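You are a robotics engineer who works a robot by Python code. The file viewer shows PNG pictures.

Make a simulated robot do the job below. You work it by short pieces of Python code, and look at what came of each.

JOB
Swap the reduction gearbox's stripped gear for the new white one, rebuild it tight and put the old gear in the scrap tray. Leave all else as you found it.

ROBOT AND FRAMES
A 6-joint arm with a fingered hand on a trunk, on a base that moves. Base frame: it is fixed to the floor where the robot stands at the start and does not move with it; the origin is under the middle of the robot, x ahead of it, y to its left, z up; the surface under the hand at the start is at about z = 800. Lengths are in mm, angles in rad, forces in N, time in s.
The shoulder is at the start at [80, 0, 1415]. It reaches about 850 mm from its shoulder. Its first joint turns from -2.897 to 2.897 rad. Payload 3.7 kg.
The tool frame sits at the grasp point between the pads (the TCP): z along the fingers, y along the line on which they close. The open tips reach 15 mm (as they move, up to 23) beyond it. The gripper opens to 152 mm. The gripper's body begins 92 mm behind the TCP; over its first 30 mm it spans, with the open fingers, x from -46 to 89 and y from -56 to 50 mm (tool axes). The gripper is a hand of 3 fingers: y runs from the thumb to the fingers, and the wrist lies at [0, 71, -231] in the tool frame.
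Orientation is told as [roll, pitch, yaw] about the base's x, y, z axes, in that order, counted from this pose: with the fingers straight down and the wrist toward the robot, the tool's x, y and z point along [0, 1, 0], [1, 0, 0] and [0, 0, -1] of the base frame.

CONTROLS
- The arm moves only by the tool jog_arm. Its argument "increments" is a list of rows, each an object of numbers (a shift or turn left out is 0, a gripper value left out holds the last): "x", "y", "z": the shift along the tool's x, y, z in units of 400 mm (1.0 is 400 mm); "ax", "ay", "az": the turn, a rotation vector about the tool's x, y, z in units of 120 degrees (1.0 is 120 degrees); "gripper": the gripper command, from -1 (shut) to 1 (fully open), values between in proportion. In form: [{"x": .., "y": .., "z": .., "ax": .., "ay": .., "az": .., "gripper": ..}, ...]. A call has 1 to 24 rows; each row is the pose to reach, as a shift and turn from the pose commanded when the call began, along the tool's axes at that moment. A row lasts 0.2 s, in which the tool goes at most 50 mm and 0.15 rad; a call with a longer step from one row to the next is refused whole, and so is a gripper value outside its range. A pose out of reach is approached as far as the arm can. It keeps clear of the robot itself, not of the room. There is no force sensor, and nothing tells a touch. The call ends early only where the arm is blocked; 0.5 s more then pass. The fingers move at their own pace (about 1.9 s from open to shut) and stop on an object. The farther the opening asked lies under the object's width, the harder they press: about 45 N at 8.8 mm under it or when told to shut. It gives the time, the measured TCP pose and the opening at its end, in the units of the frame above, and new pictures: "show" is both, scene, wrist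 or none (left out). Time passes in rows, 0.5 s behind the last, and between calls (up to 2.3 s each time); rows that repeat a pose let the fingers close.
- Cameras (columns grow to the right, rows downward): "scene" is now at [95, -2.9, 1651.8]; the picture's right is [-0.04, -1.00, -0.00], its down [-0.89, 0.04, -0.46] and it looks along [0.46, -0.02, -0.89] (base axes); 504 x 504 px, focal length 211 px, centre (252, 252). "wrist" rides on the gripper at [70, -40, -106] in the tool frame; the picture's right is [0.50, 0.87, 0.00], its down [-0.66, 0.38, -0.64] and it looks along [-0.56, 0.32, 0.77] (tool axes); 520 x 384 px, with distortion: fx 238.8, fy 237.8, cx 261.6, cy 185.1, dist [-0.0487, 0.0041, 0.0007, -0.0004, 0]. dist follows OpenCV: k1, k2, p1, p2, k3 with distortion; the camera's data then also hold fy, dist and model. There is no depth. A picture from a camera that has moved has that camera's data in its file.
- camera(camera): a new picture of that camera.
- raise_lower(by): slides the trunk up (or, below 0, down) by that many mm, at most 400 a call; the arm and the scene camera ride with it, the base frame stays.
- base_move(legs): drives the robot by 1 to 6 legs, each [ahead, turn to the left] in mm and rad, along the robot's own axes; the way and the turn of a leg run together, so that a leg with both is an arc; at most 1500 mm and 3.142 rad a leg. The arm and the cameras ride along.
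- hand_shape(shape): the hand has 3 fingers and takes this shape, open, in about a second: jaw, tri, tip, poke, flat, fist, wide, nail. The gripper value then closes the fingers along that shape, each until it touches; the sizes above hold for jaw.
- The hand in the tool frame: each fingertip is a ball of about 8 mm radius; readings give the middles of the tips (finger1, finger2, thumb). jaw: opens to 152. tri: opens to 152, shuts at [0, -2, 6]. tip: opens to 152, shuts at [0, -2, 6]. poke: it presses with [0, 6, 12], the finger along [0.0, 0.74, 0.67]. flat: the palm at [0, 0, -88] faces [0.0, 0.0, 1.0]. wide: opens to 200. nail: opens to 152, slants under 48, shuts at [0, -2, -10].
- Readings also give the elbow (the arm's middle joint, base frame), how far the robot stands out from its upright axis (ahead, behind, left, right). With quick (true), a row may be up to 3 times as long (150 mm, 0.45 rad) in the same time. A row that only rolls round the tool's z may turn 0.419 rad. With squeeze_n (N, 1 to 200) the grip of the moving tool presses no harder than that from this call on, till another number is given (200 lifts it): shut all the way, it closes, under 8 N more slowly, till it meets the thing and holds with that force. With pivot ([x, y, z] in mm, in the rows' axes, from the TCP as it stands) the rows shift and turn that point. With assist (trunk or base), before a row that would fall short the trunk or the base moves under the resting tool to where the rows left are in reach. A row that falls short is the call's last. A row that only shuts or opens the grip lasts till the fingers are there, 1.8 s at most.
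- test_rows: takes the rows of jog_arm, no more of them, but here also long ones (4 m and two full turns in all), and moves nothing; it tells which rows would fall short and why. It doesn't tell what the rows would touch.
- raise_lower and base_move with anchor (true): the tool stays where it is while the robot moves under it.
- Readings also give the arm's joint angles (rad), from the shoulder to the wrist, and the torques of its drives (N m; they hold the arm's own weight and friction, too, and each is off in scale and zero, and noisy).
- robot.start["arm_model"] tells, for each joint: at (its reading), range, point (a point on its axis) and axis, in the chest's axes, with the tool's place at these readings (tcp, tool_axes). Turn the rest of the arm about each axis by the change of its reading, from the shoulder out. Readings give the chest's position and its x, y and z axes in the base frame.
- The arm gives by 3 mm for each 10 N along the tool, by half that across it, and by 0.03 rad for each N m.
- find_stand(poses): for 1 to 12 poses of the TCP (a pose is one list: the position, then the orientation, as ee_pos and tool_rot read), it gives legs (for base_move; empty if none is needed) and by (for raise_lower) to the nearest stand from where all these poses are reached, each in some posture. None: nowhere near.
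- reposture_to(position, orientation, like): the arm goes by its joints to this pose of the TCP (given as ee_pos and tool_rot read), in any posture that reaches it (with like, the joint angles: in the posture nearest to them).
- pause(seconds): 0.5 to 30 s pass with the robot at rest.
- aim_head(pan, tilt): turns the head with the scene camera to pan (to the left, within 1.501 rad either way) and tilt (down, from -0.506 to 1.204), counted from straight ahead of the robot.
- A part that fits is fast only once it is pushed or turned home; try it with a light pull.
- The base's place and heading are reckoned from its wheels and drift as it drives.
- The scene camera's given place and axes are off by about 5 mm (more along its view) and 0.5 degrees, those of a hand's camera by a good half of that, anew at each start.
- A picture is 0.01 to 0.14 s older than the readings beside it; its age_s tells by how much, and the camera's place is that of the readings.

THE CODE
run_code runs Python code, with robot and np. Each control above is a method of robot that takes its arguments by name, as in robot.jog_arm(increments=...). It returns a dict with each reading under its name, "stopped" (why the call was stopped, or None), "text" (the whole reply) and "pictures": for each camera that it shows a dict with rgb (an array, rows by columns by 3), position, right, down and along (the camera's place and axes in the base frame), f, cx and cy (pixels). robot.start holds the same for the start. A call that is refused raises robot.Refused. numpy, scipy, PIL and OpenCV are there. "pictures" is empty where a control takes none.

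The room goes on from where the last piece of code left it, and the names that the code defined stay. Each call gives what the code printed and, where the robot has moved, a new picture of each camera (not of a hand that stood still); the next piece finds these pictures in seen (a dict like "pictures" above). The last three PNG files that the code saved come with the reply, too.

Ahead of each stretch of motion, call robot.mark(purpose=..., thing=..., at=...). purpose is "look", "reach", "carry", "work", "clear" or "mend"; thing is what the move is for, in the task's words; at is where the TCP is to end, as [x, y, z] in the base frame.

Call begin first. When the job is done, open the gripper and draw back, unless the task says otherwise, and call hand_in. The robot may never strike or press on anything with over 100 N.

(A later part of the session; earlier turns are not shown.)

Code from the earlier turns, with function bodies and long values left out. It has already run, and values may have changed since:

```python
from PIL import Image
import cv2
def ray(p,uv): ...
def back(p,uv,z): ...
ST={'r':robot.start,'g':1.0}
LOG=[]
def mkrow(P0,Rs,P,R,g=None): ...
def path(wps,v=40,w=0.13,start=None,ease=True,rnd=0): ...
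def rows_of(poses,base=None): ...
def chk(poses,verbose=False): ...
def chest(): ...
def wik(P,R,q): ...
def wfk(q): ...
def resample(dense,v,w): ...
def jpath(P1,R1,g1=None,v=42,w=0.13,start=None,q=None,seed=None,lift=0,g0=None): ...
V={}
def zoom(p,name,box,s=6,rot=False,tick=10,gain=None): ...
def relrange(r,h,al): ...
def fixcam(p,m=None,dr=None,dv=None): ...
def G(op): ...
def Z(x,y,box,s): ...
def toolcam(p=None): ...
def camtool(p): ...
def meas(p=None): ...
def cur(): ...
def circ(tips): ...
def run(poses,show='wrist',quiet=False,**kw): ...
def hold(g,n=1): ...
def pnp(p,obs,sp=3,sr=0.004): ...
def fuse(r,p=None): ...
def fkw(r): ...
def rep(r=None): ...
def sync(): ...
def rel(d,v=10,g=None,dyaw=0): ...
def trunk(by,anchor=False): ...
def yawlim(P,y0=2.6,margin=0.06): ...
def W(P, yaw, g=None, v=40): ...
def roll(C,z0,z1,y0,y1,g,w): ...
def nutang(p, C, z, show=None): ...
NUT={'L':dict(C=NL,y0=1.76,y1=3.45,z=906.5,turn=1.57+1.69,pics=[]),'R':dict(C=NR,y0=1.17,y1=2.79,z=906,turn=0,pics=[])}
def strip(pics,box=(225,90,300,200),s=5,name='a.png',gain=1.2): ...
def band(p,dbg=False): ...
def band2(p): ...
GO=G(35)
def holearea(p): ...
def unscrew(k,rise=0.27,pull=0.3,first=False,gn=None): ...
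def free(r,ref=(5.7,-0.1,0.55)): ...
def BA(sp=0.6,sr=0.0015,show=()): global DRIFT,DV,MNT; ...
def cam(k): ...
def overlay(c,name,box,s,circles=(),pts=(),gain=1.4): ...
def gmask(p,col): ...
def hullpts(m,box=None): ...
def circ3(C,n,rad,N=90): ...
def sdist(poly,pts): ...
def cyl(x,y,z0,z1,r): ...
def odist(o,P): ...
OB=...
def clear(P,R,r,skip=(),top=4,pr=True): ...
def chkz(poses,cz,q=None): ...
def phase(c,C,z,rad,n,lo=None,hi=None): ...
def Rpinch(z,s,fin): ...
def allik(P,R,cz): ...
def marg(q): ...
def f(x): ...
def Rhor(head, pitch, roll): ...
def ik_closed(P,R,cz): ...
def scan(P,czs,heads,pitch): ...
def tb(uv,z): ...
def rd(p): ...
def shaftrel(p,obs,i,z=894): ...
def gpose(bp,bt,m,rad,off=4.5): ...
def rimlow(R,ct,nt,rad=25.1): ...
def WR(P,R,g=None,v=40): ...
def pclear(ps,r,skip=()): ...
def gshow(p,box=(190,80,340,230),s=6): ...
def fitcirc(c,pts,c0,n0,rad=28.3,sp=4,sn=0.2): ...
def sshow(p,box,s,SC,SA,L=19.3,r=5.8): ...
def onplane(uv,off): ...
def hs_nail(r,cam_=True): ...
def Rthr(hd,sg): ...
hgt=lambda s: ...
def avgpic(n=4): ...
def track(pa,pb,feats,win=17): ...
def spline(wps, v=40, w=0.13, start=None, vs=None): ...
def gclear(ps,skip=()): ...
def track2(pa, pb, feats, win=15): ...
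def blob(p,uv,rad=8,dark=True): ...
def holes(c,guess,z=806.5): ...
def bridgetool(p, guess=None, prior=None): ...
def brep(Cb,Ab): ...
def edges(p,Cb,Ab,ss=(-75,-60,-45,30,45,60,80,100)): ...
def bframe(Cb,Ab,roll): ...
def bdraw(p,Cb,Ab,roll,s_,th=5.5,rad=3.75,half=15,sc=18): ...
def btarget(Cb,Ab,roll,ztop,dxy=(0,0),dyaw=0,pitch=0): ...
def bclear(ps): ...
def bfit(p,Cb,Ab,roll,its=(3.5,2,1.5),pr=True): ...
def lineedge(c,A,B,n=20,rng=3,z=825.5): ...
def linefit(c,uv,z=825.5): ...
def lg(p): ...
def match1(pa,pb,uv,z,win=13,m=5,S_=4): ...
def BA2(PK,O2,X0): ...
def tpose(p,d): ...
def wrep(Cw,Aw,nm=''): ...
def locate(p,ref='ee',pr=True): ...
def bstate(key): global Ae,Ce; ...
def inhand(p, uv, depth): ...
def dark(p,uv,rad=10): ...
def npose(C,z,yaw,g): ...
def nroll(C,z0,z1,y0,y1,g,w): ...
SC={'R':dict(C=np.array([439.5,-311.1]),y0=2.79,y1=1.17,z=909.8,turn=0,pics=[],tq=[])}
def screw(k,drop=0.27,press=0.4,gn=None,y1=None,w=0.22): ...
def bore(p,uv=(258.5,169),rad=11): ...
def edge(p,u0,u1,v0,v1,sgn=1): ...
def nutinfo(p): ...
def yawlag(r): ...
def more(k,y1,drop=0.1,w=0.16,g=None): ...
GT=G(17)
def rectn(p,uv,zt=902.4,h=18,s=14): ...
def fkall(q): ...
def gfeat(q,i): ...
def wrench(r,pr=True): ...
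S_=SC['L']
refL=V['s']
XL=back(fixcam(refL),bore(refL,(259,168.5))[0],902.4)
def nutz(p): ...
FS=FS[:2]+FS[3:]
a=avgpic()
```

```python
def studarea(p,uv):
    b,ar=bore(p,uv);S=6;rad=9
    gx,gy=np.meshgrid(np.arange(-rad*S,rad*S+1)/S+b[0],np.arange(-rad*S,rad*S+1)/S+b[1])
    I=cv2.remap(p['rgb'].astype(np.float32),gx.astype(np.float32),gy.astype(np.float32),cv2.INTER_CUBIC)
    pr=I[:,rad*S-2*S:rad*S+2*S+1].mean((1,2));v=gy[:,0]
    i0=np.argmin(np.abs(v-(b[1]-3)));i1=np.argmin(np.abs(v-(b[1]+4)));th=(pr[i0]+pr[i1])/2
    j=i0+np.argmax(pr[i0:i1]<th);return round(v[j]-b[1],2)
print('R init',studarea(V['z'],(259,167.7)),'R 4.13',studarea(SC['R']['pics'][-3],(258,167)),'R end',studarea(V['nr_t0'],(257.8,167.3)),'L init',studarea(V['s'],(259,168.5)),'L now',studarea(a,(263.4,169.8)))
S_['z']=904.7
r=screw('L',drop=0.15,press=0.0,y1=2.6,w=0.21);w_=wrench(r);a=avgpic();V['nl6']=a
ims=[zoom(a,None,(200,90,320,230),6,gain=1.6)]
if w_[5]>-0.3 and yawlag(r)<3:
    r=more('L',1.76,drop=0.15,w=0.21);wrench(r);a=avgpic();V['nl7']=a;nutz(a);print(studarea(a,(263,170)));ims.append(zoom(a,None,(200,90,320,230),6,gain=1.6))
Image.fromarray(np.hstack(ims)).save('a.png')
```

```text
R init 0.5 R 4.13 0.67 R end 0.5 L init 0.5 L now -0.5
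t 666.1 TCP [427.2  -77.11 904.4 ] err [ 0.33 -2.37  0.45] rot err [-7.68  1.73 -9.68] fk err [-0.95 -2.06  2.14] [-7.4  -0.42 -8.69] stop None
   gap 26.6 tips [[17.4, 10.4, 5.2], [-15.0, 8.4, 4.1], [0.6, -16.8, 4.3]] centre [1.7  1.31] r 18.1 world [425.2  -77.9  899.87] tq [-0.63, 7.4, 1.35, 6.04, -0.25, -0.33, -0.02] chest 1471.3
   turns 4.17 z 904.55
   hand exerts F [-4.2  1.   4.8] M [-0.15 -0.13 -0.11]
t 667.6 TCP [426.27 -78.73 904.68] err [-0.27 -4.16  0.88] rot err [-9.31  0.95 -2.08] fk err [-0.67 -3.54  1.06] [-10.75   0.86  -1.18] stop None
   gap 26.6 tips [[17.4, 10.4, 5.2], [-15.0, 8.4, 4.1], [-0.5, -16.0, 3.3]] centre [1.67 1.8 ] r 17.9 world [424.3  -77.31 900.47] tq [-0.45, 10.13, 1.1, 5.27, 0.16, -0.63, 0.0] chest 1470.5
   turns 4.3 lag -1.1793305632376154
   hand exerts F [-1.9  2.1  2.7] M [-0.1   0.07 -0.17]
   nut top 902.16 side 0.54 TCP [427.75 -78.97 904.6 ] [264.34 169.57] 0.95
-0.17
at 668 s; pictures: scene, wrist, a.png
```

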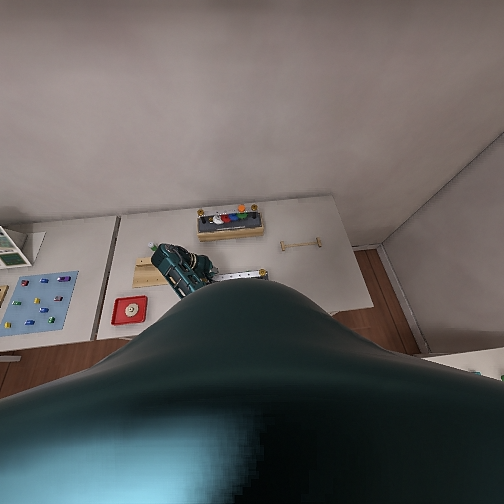

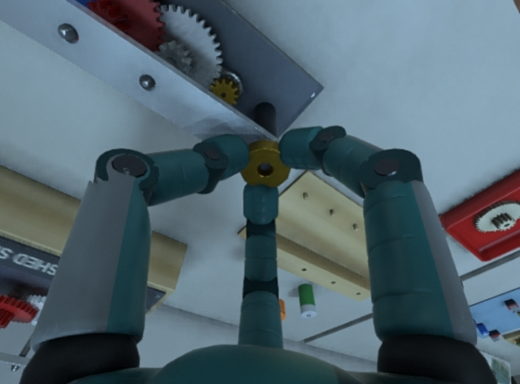

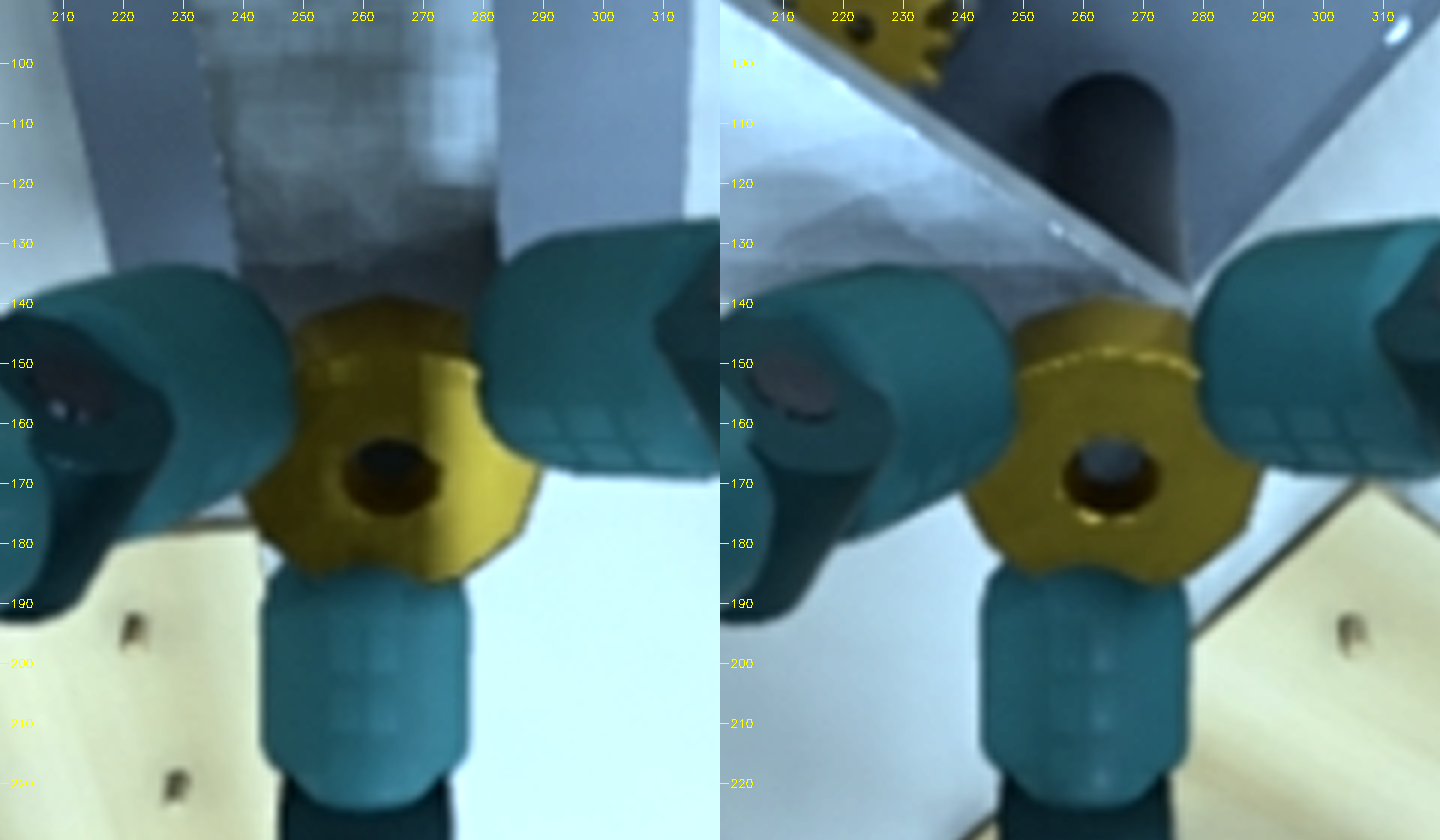

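```python
S_['z']=904.4
r=screw('L',drop=0.15,press=0.0,y1=2.6,w=0.21);w_=wrench(r);a=avgpic();V['nl8']=a
ims=[zoom(a,None,(200,90,320,230),6,gain=1.6)]
if w_[5]>-0.3 and yawlag(r)<3:
    r=more('L',1.76,drop=0.15,w=0.21);wrench(r);a=avgpic();V['nl9']=a;nutz(a);print(studarea(a,(263,170)));ims.append(zoom(a,None,(200,90,320,230),6,gain=1.6))
Image.fromarray(np.hstack(ims)).save('a.png')
```

```text
t 671.4 TCP [425.29 -80.43 904.3 ] err [-1.58 -5.68  0.65] rot err [-5.38  1.83  3.62] fk err [-1.88 -5.27  1.79] [-7.61  0.76  3.89] stop None
   gap 25.7 tips [[13.9, 7.4, 3.7], [-18.3, 10.5, 5.1], [-0.5, -16.4, 3.3]] centre [-2.93  1.33] r 17.9 world [425.65 -77.23 900.26] tq [-1.21, 10.03, 1.48, 6.13, 0.31, 0.81, 0.8] chest 1471.4
   turns 4.44 z 904.25
   hand exerts F [0.9 6.8 0.3] M [-0.37  0.07 -0.48]
at 671 s; pictures: scene, wrist, a.png
```

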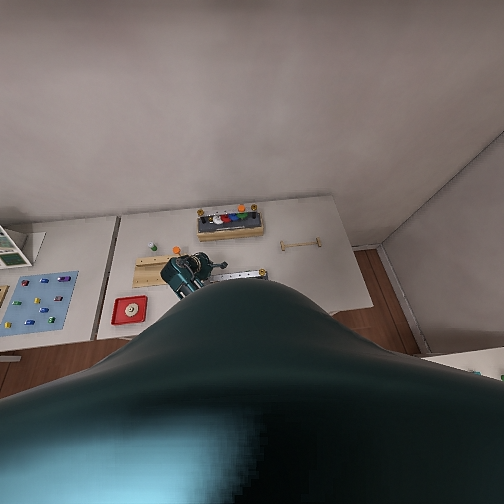

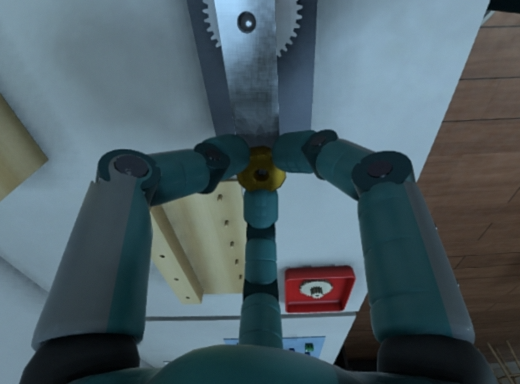

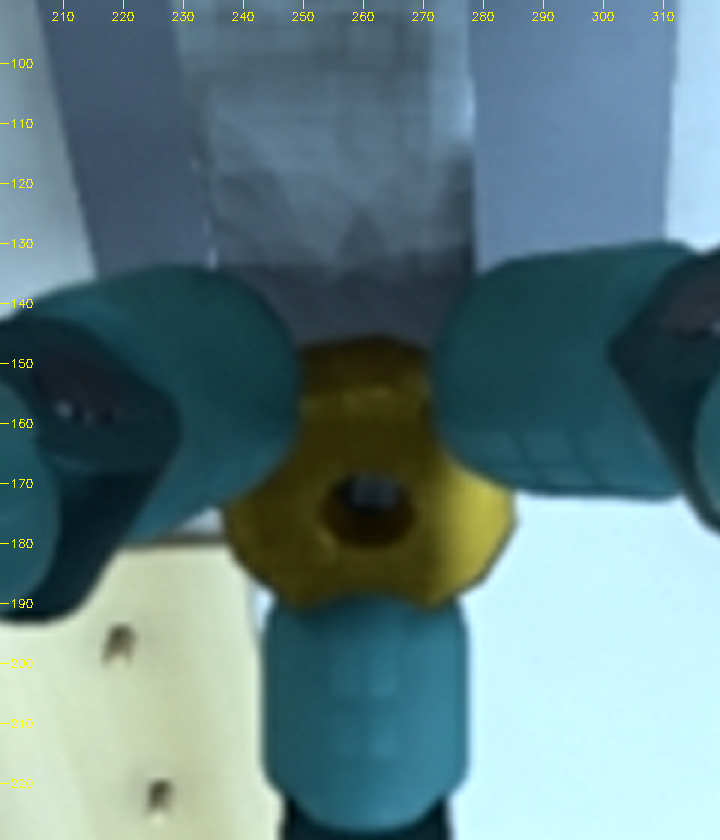

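```python
b=V['nl8']
r=run(hold(GT),squeeze_n=200,quiet=True,show='none')
r=more('L',2.38,drop=0.05,w=0.11);wrench(r);a=avgpic();V['nl10']=a
ims=[rectn(V['s'],bore(V['s'],(259,168.5))[0]),rectn(V['nl7'],(264.3,169.6)),rectn(b,(261,174.6)),rectn(a,bore(a,(260,175))[0])]
print(bore(a,(260,175)))
Image.fromarray(np.vstack([np.hstack(ims[:2]),np.hstack(ims[2:])])).save('a.png')
zoom(a,'b.png',(200,90,320,230),6,gain=1.9);
```

```text
t 673.1 TCP [424.29 -79.62 903.88] err [-2.47 -4.9   0.28] rot err [-6.82  0.12  8.73] fk err [-3.14 -5.18  1.26] [-8.12 -0.21  8.3 ] stop None
   gap 25.4 tips [[13.9, 7.4, 3.7], [-18.0, 11.4, 4.6], [-0.3, -15.3, 3.9]] centre [-2.96  2.15] r 17.7 world [424.75 -76.01 899.81] tq [-1.12, 11.33, 1.19, 6.17, 0.5, 0.85, 1.01] chest 1471.4
   turns 4.47 lag 8.298558806745417
   hand exerts F [ 2.2  7.9 -0.1] M [-0.28  0.22 -0.64]
(array([263.36, 173.19]), np.float64(268.55555555555554))
at 673 s; pictures: scene, wrist, a.png, b.png
```

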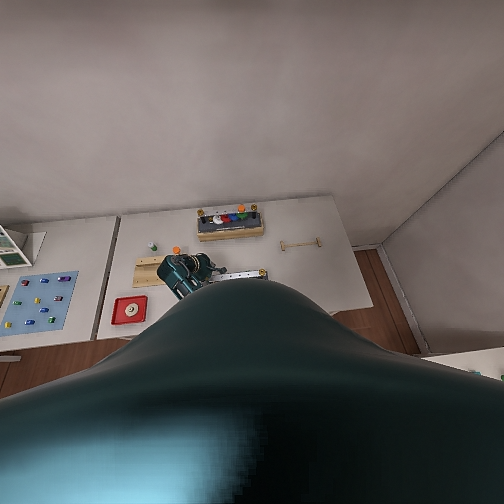

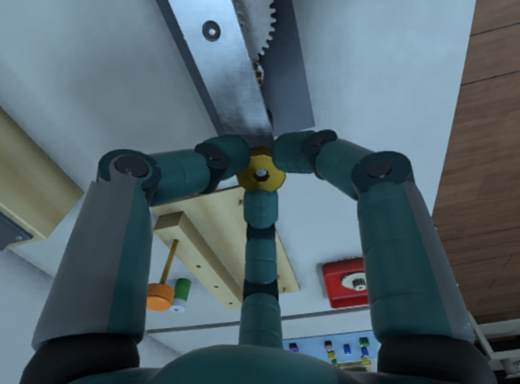

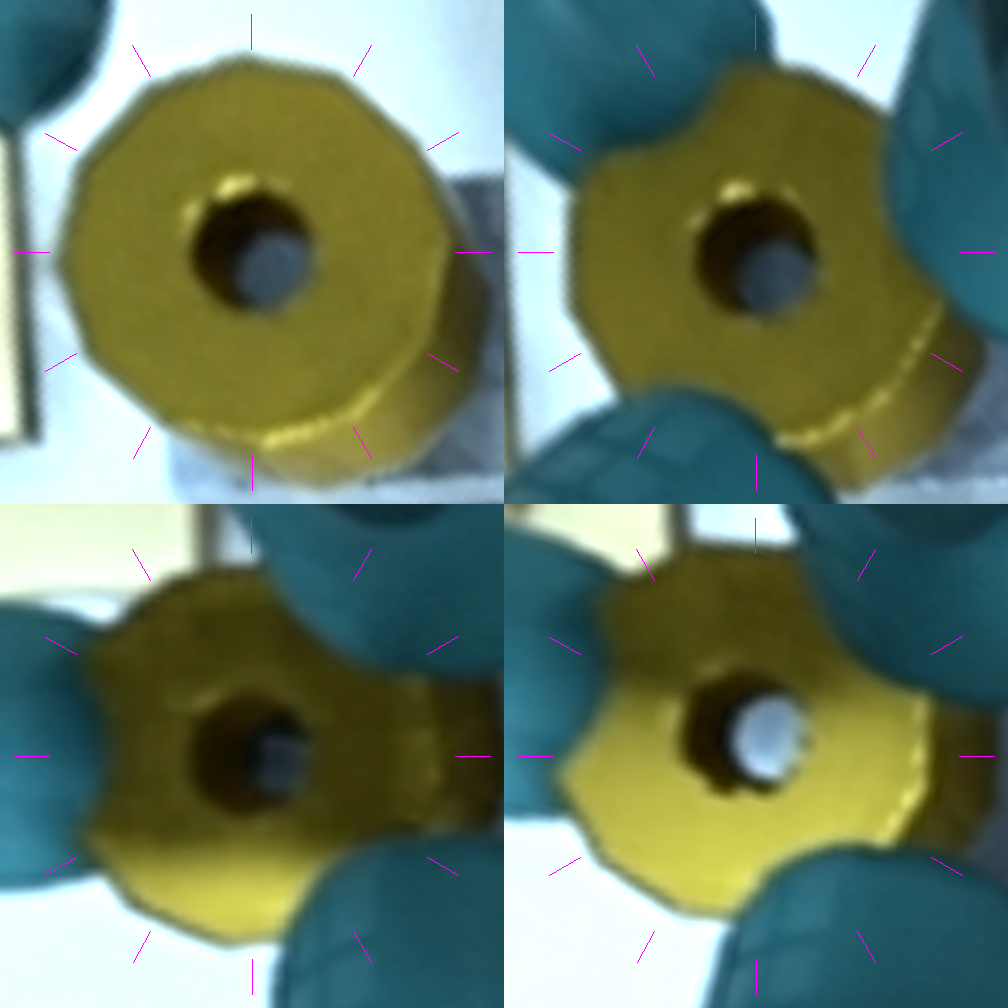

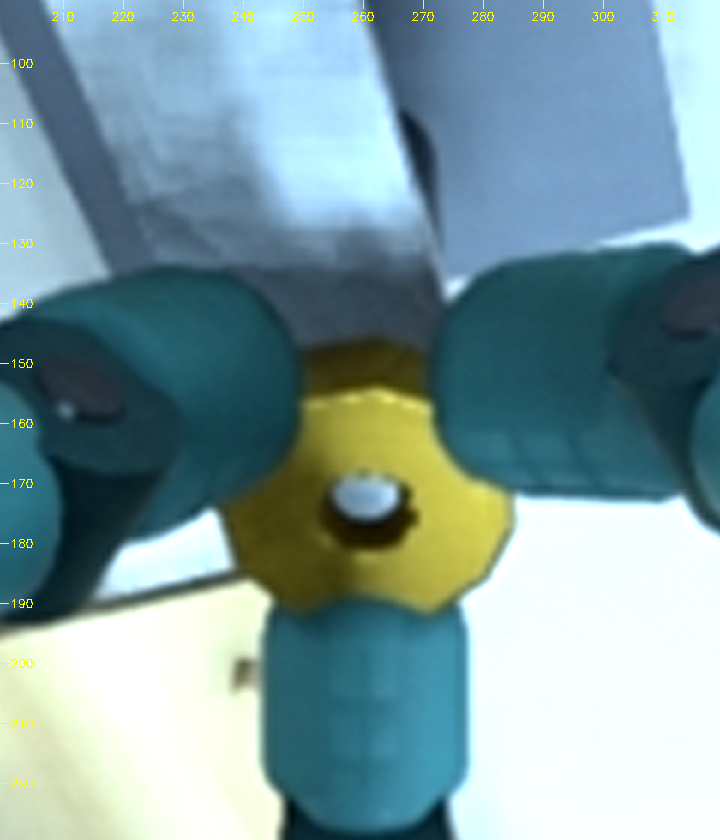

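```python
b=V['nl10']
r=more('L',2.14,drop=0.05,w=0.12);wrench(r);a=avgpic();V['nl11']=a
Image.fromarray(np.hstack([zoom(b,None,(215,125,305,215),8,gain=1.9),zoom(a,None,(215,125,305,215),8,gain=1.9)])).save('a.png')
```

```text
t 673.9 TCP [423.35 -80.36 904.91] err [-3.32 -5.68  1.36] rot err [-4.59 -1.69 12.78] fk err [-3.69 -4.46  2.02] [-5.99 -0.49 13.91] stop None
   gap 25.4 tips [[12.8, 8.1, 4.3], [-18.0, 11.4, 4.6], [-0.4, -15.9, 4.0]] centre [-3.49  1.43] r 17.6 world [425.5  -77.25 900.62] tq [-1.15, 12.44, 1.05, 6.45, 0.11, 0.92, 1.08] chest 1472.1
   turns 4.51 lag 13.913608099784858
   hand exerts F [2.8 8.1 0.4] M [-0.47 -0.07 -0.65]
at 674 s; pictures: scene, wrist, a.png
```

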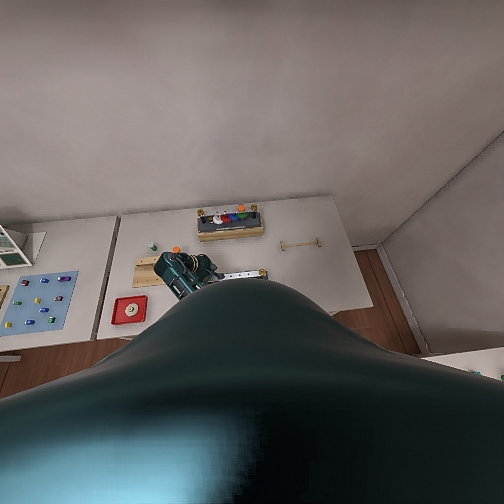

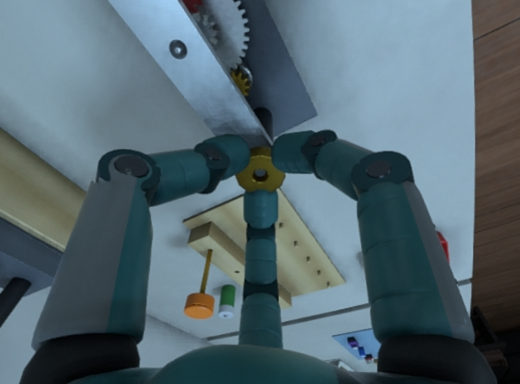

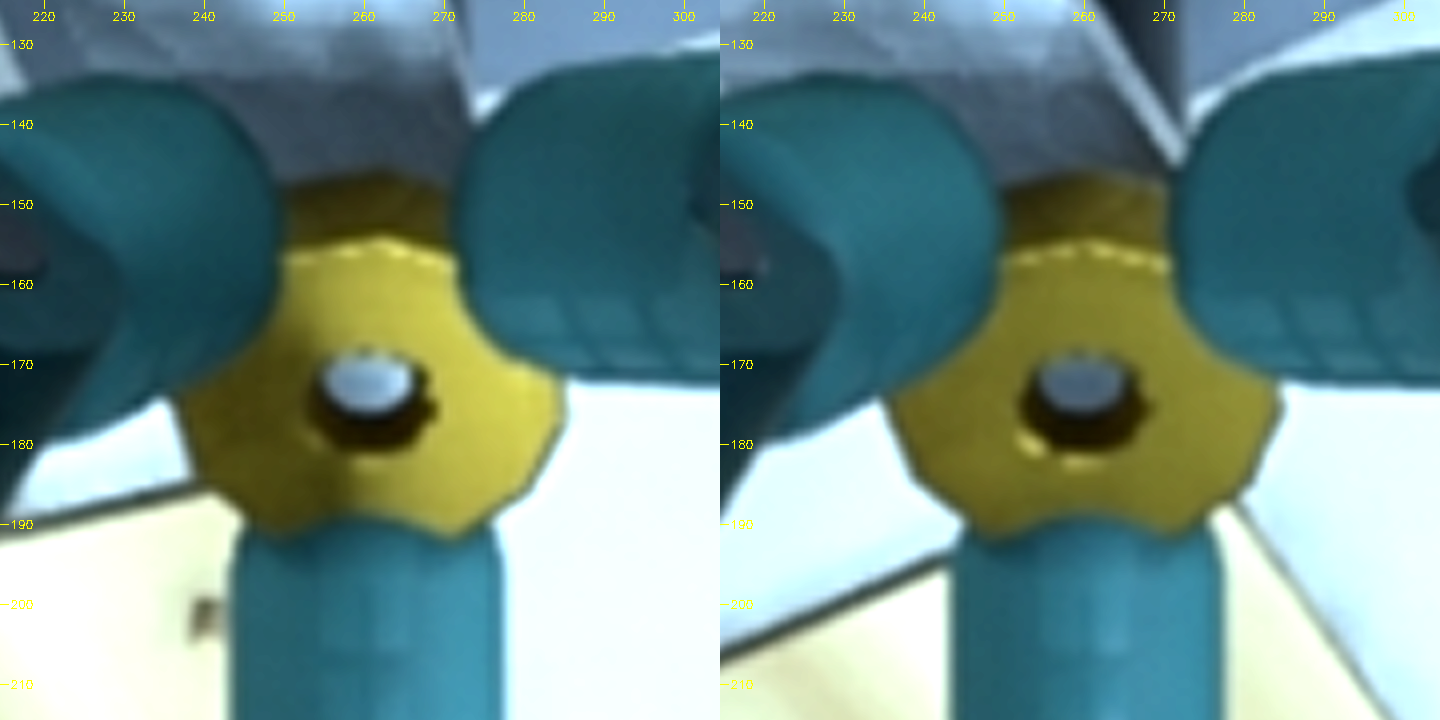

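```python
ims=[zoom(p,None,(225,130,295,205),6,gain=1.7) for p in (V['t'],V['u'],V['v0'],V['z'],NUT['R']['pics'][0],NUT['R']['pics'][1])]
Image.fromarray(np.vstack([np.hstack(ims[:3]),np.hstack(ims[3:])])).save('a.png')
print(studarea(a,(259.7,175)),bore(a,(259.7,175)))
for i in (16,17,43,44,45):print(LOG[i]['fingertips'])
```

```text
0.5 (array([259.99, 175.47]), np.float64(155.80555555555557))
[[16.2, 9.4, 5.3], [-16.1, 8.7, 5.9], [-0.2, -18.0, 6.4]]
[[16.2, 9.4, 5.3], [-16.5, 8.7, 4.8], [0.2, -18.3, 5.5]]
[[22.0, 12.9, 6.4], [-22.2, 13.5, 5.8], [0.2, -26.6, 6.2]]
[[14.2, 8.9, 3.9], [-16.4, 9.0, 5.6], [0.2, -18.9, 4.8]]
[[16.4, 9.0, 4.0], [-16.4, 9.0, 5.6], [0.2, -18.9, 4.8]]
at 674 s; pictures: a.png
```

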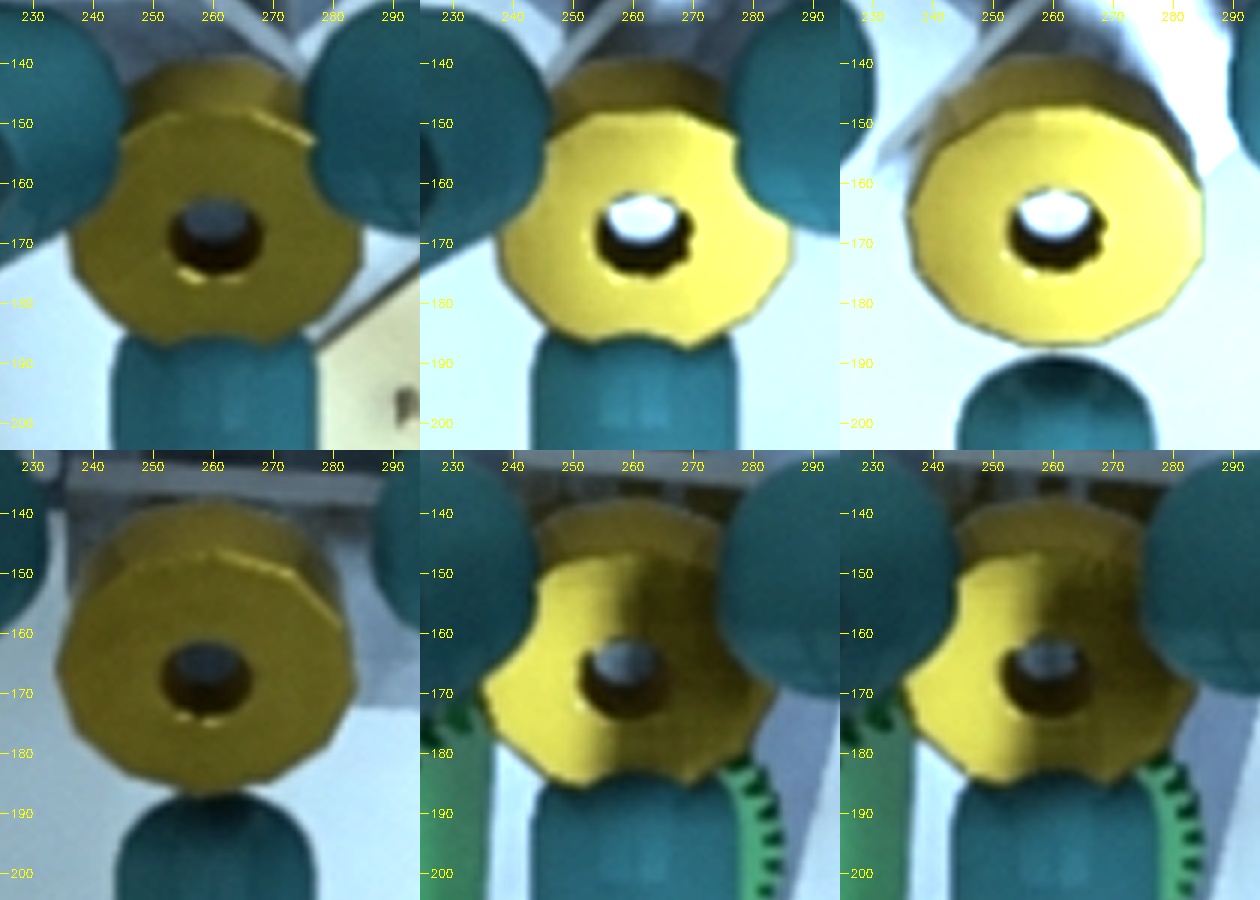

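```python
b=V['nl11']
r=more('L',1.9,drop=0.05,w=0.12);wrench(r);a=avgpic();V['nl12']=a
Image.fromarray(np.hstack([zoom(b,None,(215,125,305,215),8,gain=1.9),zoom(a,None,(215,125,305,215),8,gain=1.9)])).save('a.png')
```

```text
t 675.0 TCP [421.84 -80.03 904.42] err [-4.74 -5.42  0.92] rot err [-10.7    0.64  20.19] fk err [-4.33 -4.61  0.08] [-11.5    1.22  21.74] stop None
   gap 25.7 tips [[12.8, 8.1, 4.3], [-19.6, 11.0, 4.1], [-0.4, -15.9, 4.0]] centre [-4.1   1.76] r 18.0 world [425.1  -77.   900.27] tq [0.96, 12.71, 1.04, 6.28, -0.49, 0.7, 1.22] chest 1470.0
   turns 4.55 lag 21.736800312246814
   hand exerts F [ 5.8  4.1 -0. ] M [-0.13  0.17 -0.85]
at 675 s; pictures: scene, wrist, a.png
```

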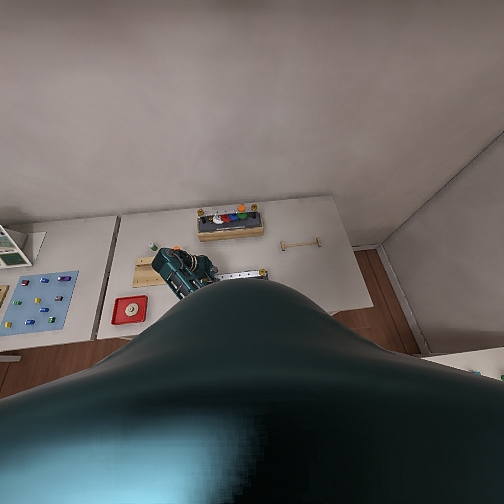

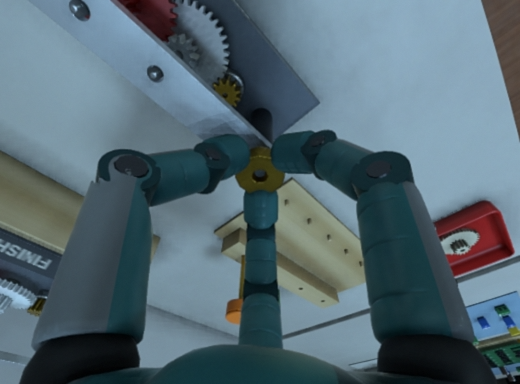

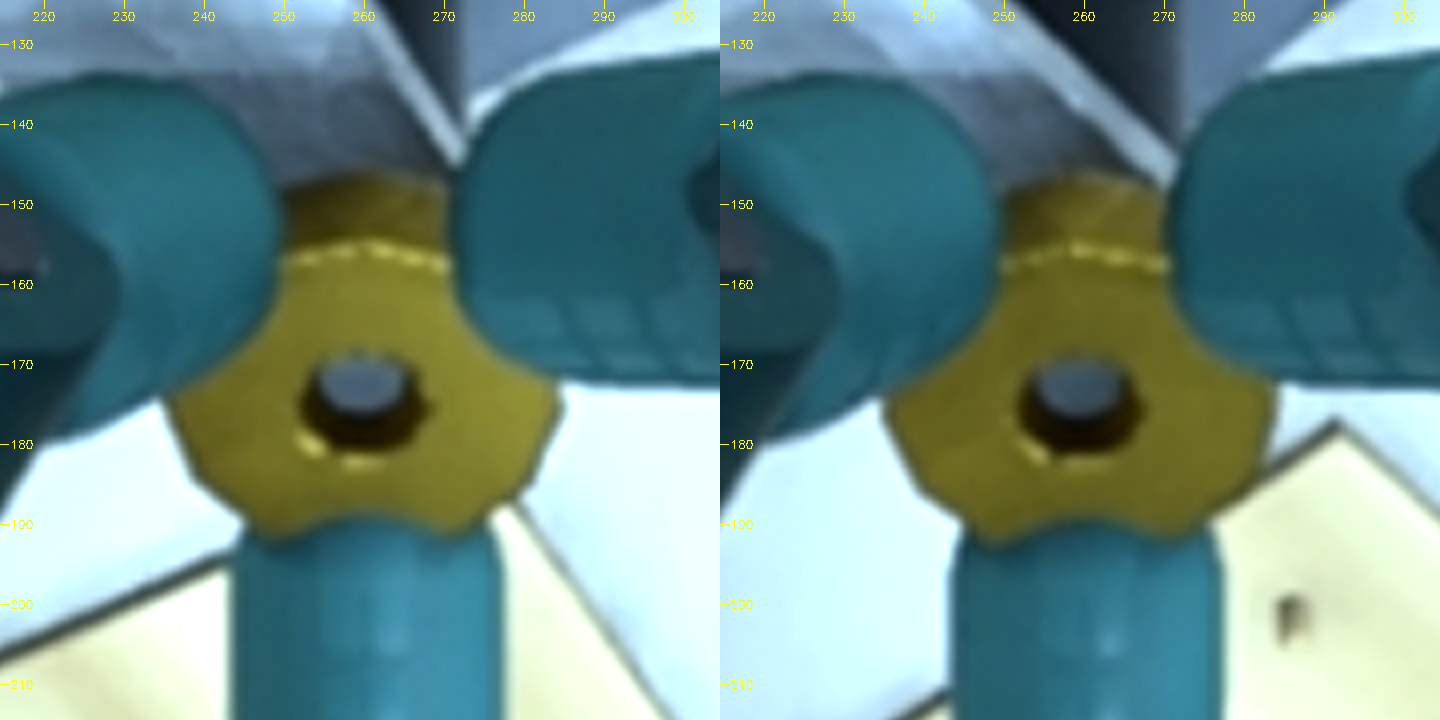

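```python
OB['nutL']=('c',425.0,-76.6,890,902.5,13.7)
robot.mark(purpose='clear',thing='left nut',at=[424.5,-80,925])
P,R=cur()
r=run([(P+[0,0,0.7],R,ST['g']),(P+[0,0,0.7],R,GO)],squeeze_n=200,quiet=True,show='none')
robot.mark(purpose='reach',thing='right nut',at=[439.3,-311.0,904])
CR=SC['R']['C']
wps=[W([424.5,-77,921],1.9,GO,12),W([427,-115,934],1.93,GO,35),W([436.5,-272,934],2.07,GO,35),W([439.3,-311.0,921],2.1,GO,10),W([439.3,-311.0,903.6],2.1,GO,4)]
ps=spline(wps,vs=[8,14,40,40,10,4])
print(len(ps),chk(ps)[:2],pclear(ps[1:-2],25.5,skip=('table',)))
r=run(ps,squeeze_n=200);wrench(r)
a=avgpic();V['nr_u0']=a;b_=bore(a,(259,169))[0];print(b_,inhand(a,b_,camtool(a)[0][2]-902.4))
zoom(a,'a.png',(190,90,330,230),7,gain=1.6);
```

```text
12 ([], np.float64(0.13)) (8, (3.4, 'nutR', 'th0.0.0'))
t 679.2 TCP [ 440.65 -309.58  906.26] err [-1.05 -0.88  3.26] rot err [-4.9   5.14 -4.65] fk err [-2.5  -1.16  3.27] [-5.52  4.79 -4.66] stop None
   gap 34.5 tips [[22.2, 13.2, 6.4], [-22.1, 13.6, 6.2], [0.0, -26.6, 6.2]] centre [-0.08 -0.47] r 26.1 world [ 440.94 -309.96  900.  ] tq [-0.11, 5.3, 1.02, 5.38, -0.55, 0.39, 0.1] chest 1471.3
   hand exerts F [-0.3  1.2 -0.7] M [-0.39 -0.2  -0.02]
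[259.25 168.49] [-1.02  0.07  3.86]
at 679 s; pictures: scene, wrist, a.png
```

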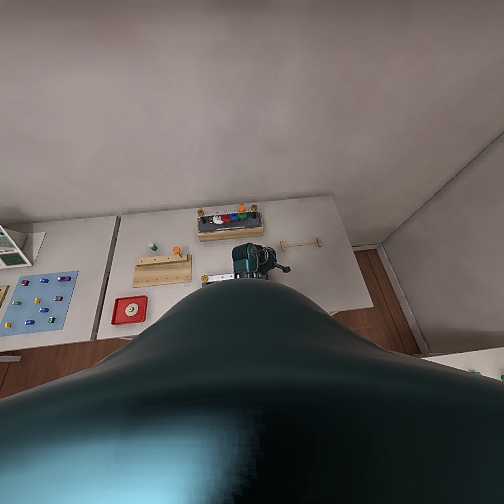

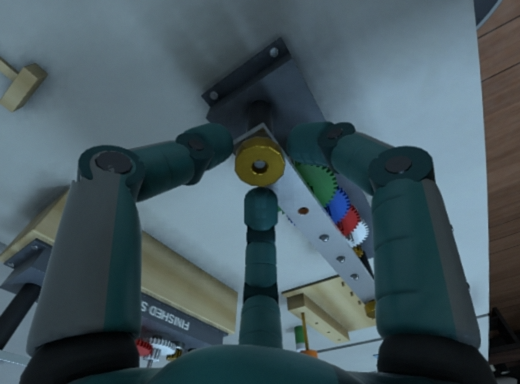

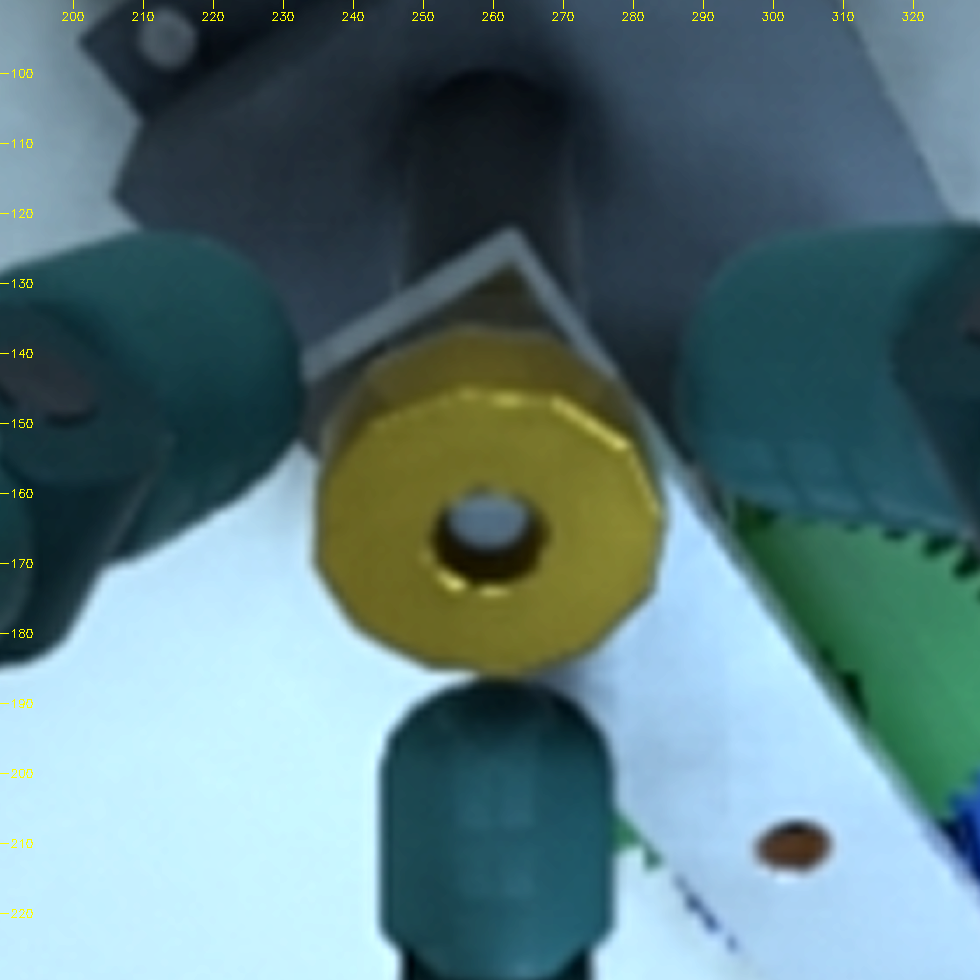

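```python
robot.mark(purpose='work',thing='right nut',at=[439.3,-311.0,904])
S_=SC['R'];NOFF=np.array([-0.4,0.2,0]);S_['C']=np.array([439.1,-311.4]);S_['z']=902.6;S_['ycur']=2.1
C=S_['C']
r=run([npose(C,902.6,2.1,GO),npose(C,902.6,2.1,GT)]+nroll(C,902.6,902.5,2.1,1.6,GT,0.125),squeeze_n=200);S_['ycur']=1.6;S_['z']=902.5
wrench(r);print(yawlag(r));a=avgpic();V['nr_u1']=a
b_=bore(a,(260,173))[0];print(b_)
Image.fromarray(np.vstack([np.hstack([rectn(V['nr_u0'],(259.5,166.3)),rectn(a,b_)]),np.hstack([zoom(V['nr_u0'],None,(223,130,295,202),7,gain=1.8),zoom(a,None,(223,130,295,202),7,gain=1.8)])])).save('a.png')
```

```text
t 681.7 TCP [ 441.21 -313.63  903.83] err [ 0.1  -4.32  1.93] rot err [-7.41  1.7   3.98] fk err [-0.39 -3.2   4.91] [-7.63 -0.68  5.74] stop None
   gap 23.6 tips [[16.4, 8.7, 4.8], [-12.0, 7.2, 3.1], [0.4, -13.4, 3.0]] centre [2.52 1.91] r 15.5 world [ 438.63 -311.83  900.18] tq [-0.89, 5.56, 0.97, 4.93, 0.15, -1.23, -0.06] chest 1472.3
   hand exerts F [-4.5  5.4  3.4] M [-0.32  0.02 -0.38]
5.73537164006562
[264.77 169.22]
at 682 s; pictures: scene, wrist, a.png
```

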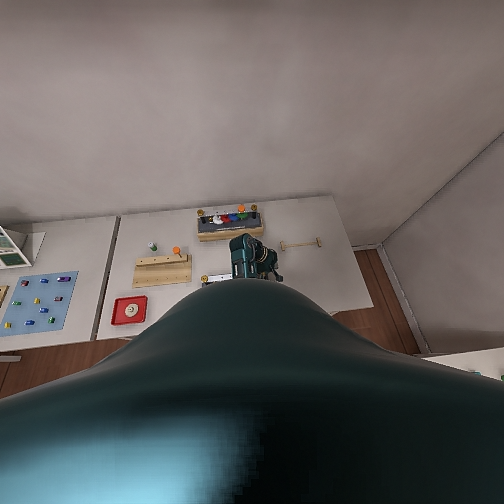

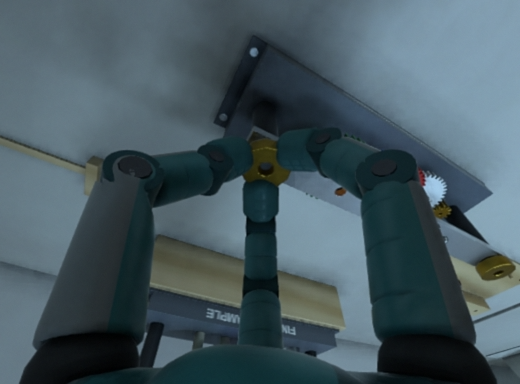

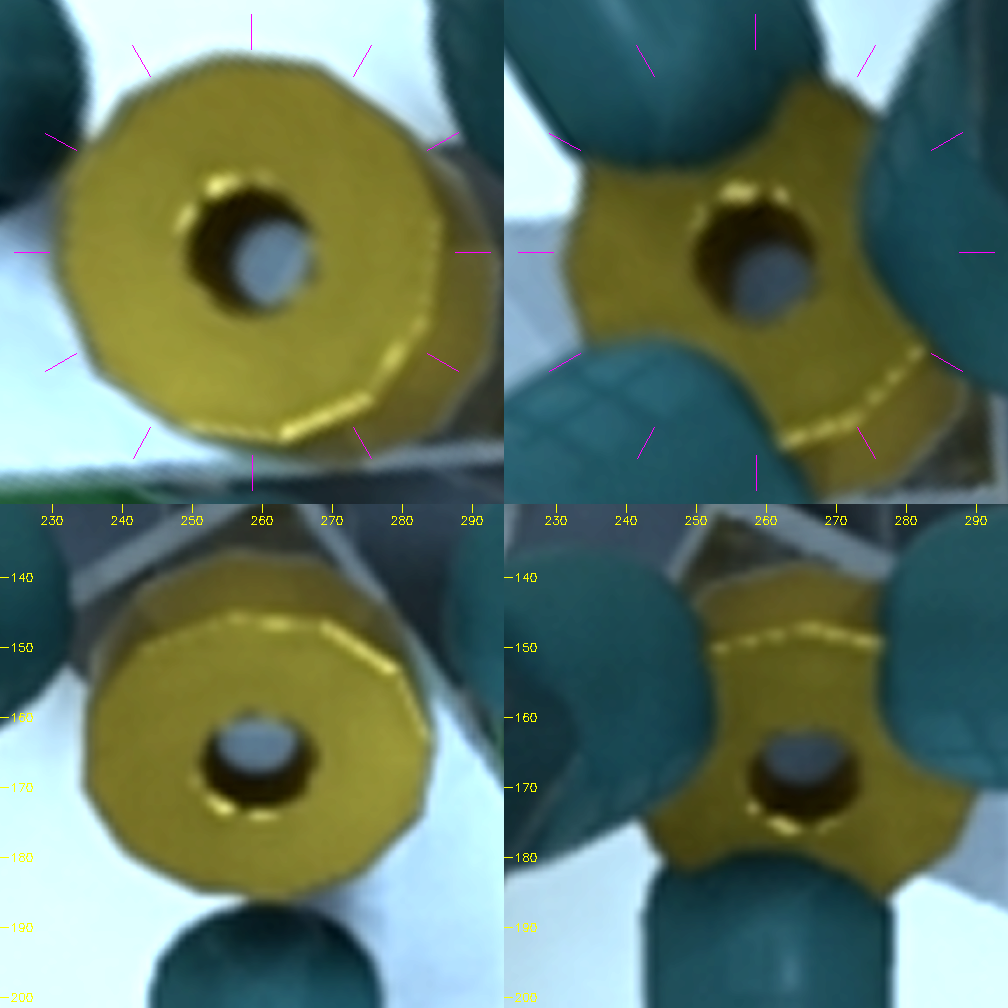

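```python
ps=hold(GO)+[npose(C,901.9,1.75,GO),npose(C,901.2,1.9,GO)]
r=run(ps,squeeze_n=200);wrench(r);a=avgpic();V['nr_u2']=a
Image.fromarray(np.hstack([zoom(V['nr_t0'],None,(200,90,320,230),6,gain=1.6),zoom(a,None,(200,90,320,230),6,gain=1.6)])).save('a.png');print(r['ee_pos'],bore(a,(259,169)))
```

```text
t 684.3 TCP [ 438.37 -311.62  902.83] err [-2.82 -2.21  2.23] rot err [-4.57  5.92 -0.21] fk err [-3.   -2.17  1.81] [-7.49  6.35 -0.5 ] stop None
   gap 34.2 tips [[20.2, 10.5, 4.6], [-17.3, 9.9, 3.2], [-0.1, -19.4, 3.7]] centre [1.59 1.29] r 20.8 world [ 436.43 -310.92  899.  ] tq [0.94, 5.1, 1.2, 4.41, -0.35, 0.03, -0.03] chest 1470.7
   hand exerts F [-0.2 -1.5 -2.6] M [0.29 0.09 0.05]
[438.4, -312.4, 902.7] (array([259.97, 171.58]), np.float64(172.11111111111111))
at 684 s; pictures: scene, wrist, a.png
```

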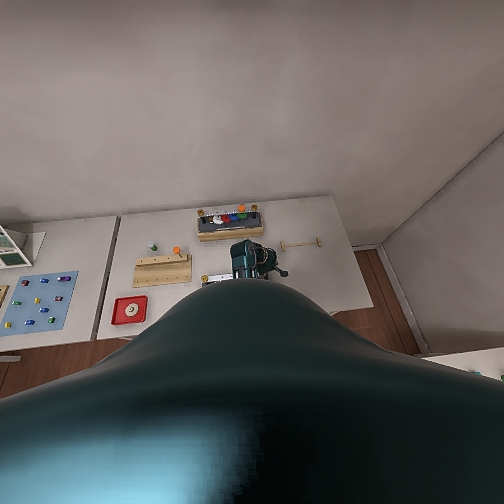

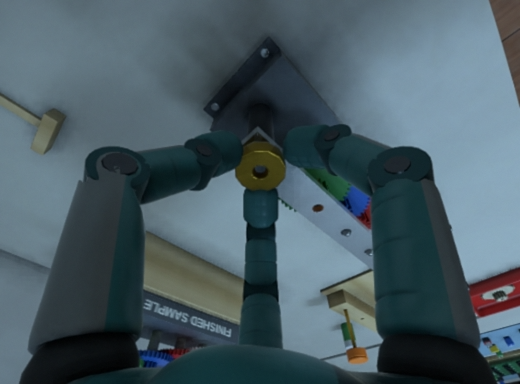

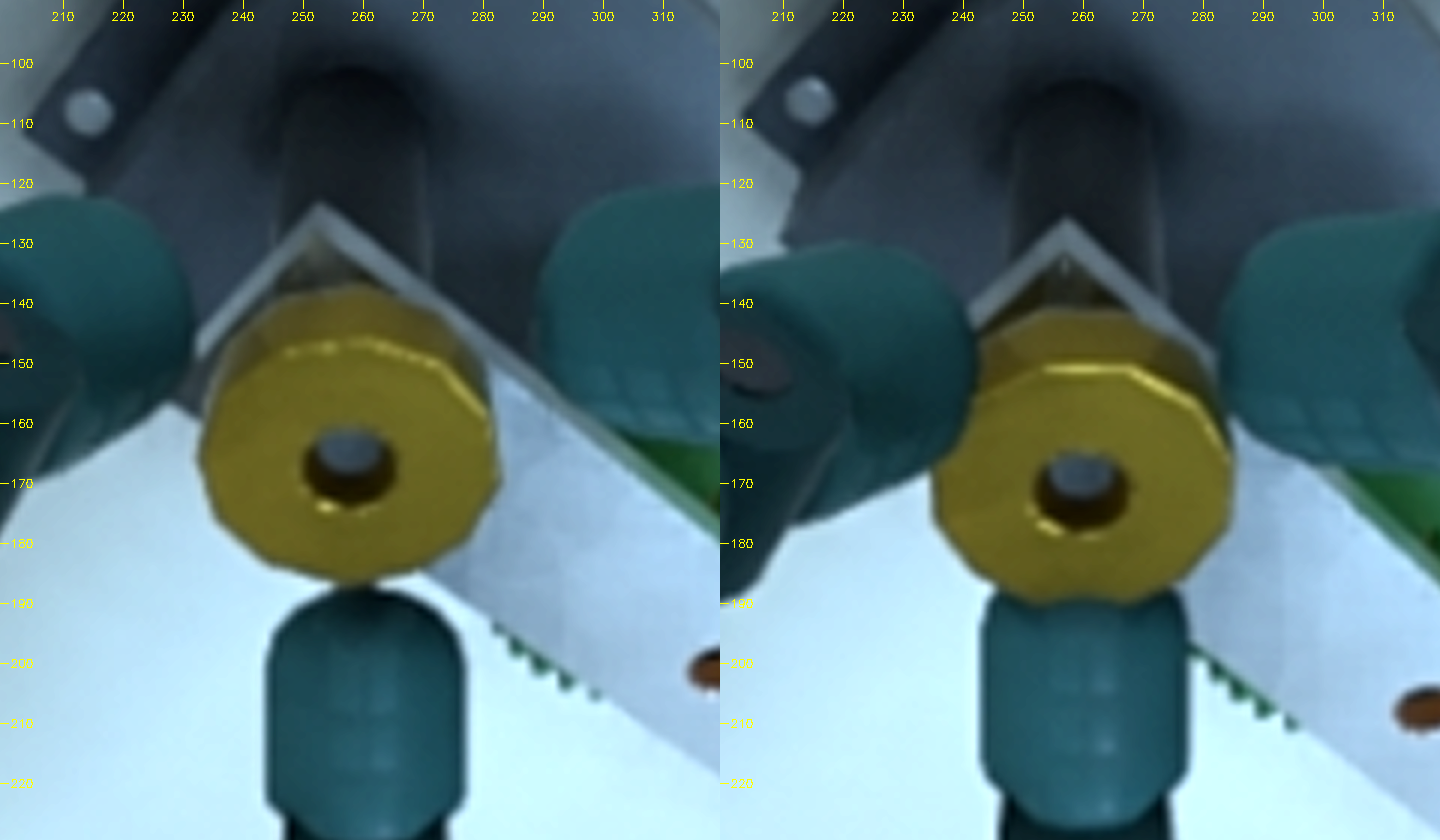

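```python
r=run([npose(C,901.2,1.9,GT)]+nroll(C,901.2,901.1,1.9,1.42,GT,0.12),squeeze_n=200);S_['ycur']=1.42;S_['z']=901.1
wrench(r);print(yawlag(r));a=avgpic();V['nr_u3']=a
b_=bore(a,(260,174))[0];print(b_)
Image.fromarray(np.vstack([np.hstack([rectn(V['nr_u2'],(259.8,171.4)),rectn(a,b_)]),np.hstack([zoom(V['nr_u2'],None,(223,130,295,202),7,gain=1.8),zoom(a,None,(223,130,295,202),7,gain=1.8)])])).save('a.png')
```

```text
t 685.8 TCP [ 435.69 -310.82  902.3 ] err [-5.38 -1.58  1.8 ] rot err [-3.94  5.8   7.23] fk err [-5.1  -1.71  1.64] [-5.01  7.96  9.07] stop None
   gap 25.4 tips [[10.3, 5.8, 2.6], [-15.1, 7.6, 2.5], [0.1, -13.5, 1.6]] centre [-2.85  0.4 ] r 14.2 world [ 438.56 -310.83  900.06] tq [-0.24, 9.63, 1.51, 5.38, 0.03, 0.59, 0.53] chest 1471.0
   hand exerts F [ 4.9  1.8 -1.3] M [-0.05  0.3  -0.28]
9.069272860947793
[257.46 177.35]
at 686 s; pictures: scene, wrist, a.png
```

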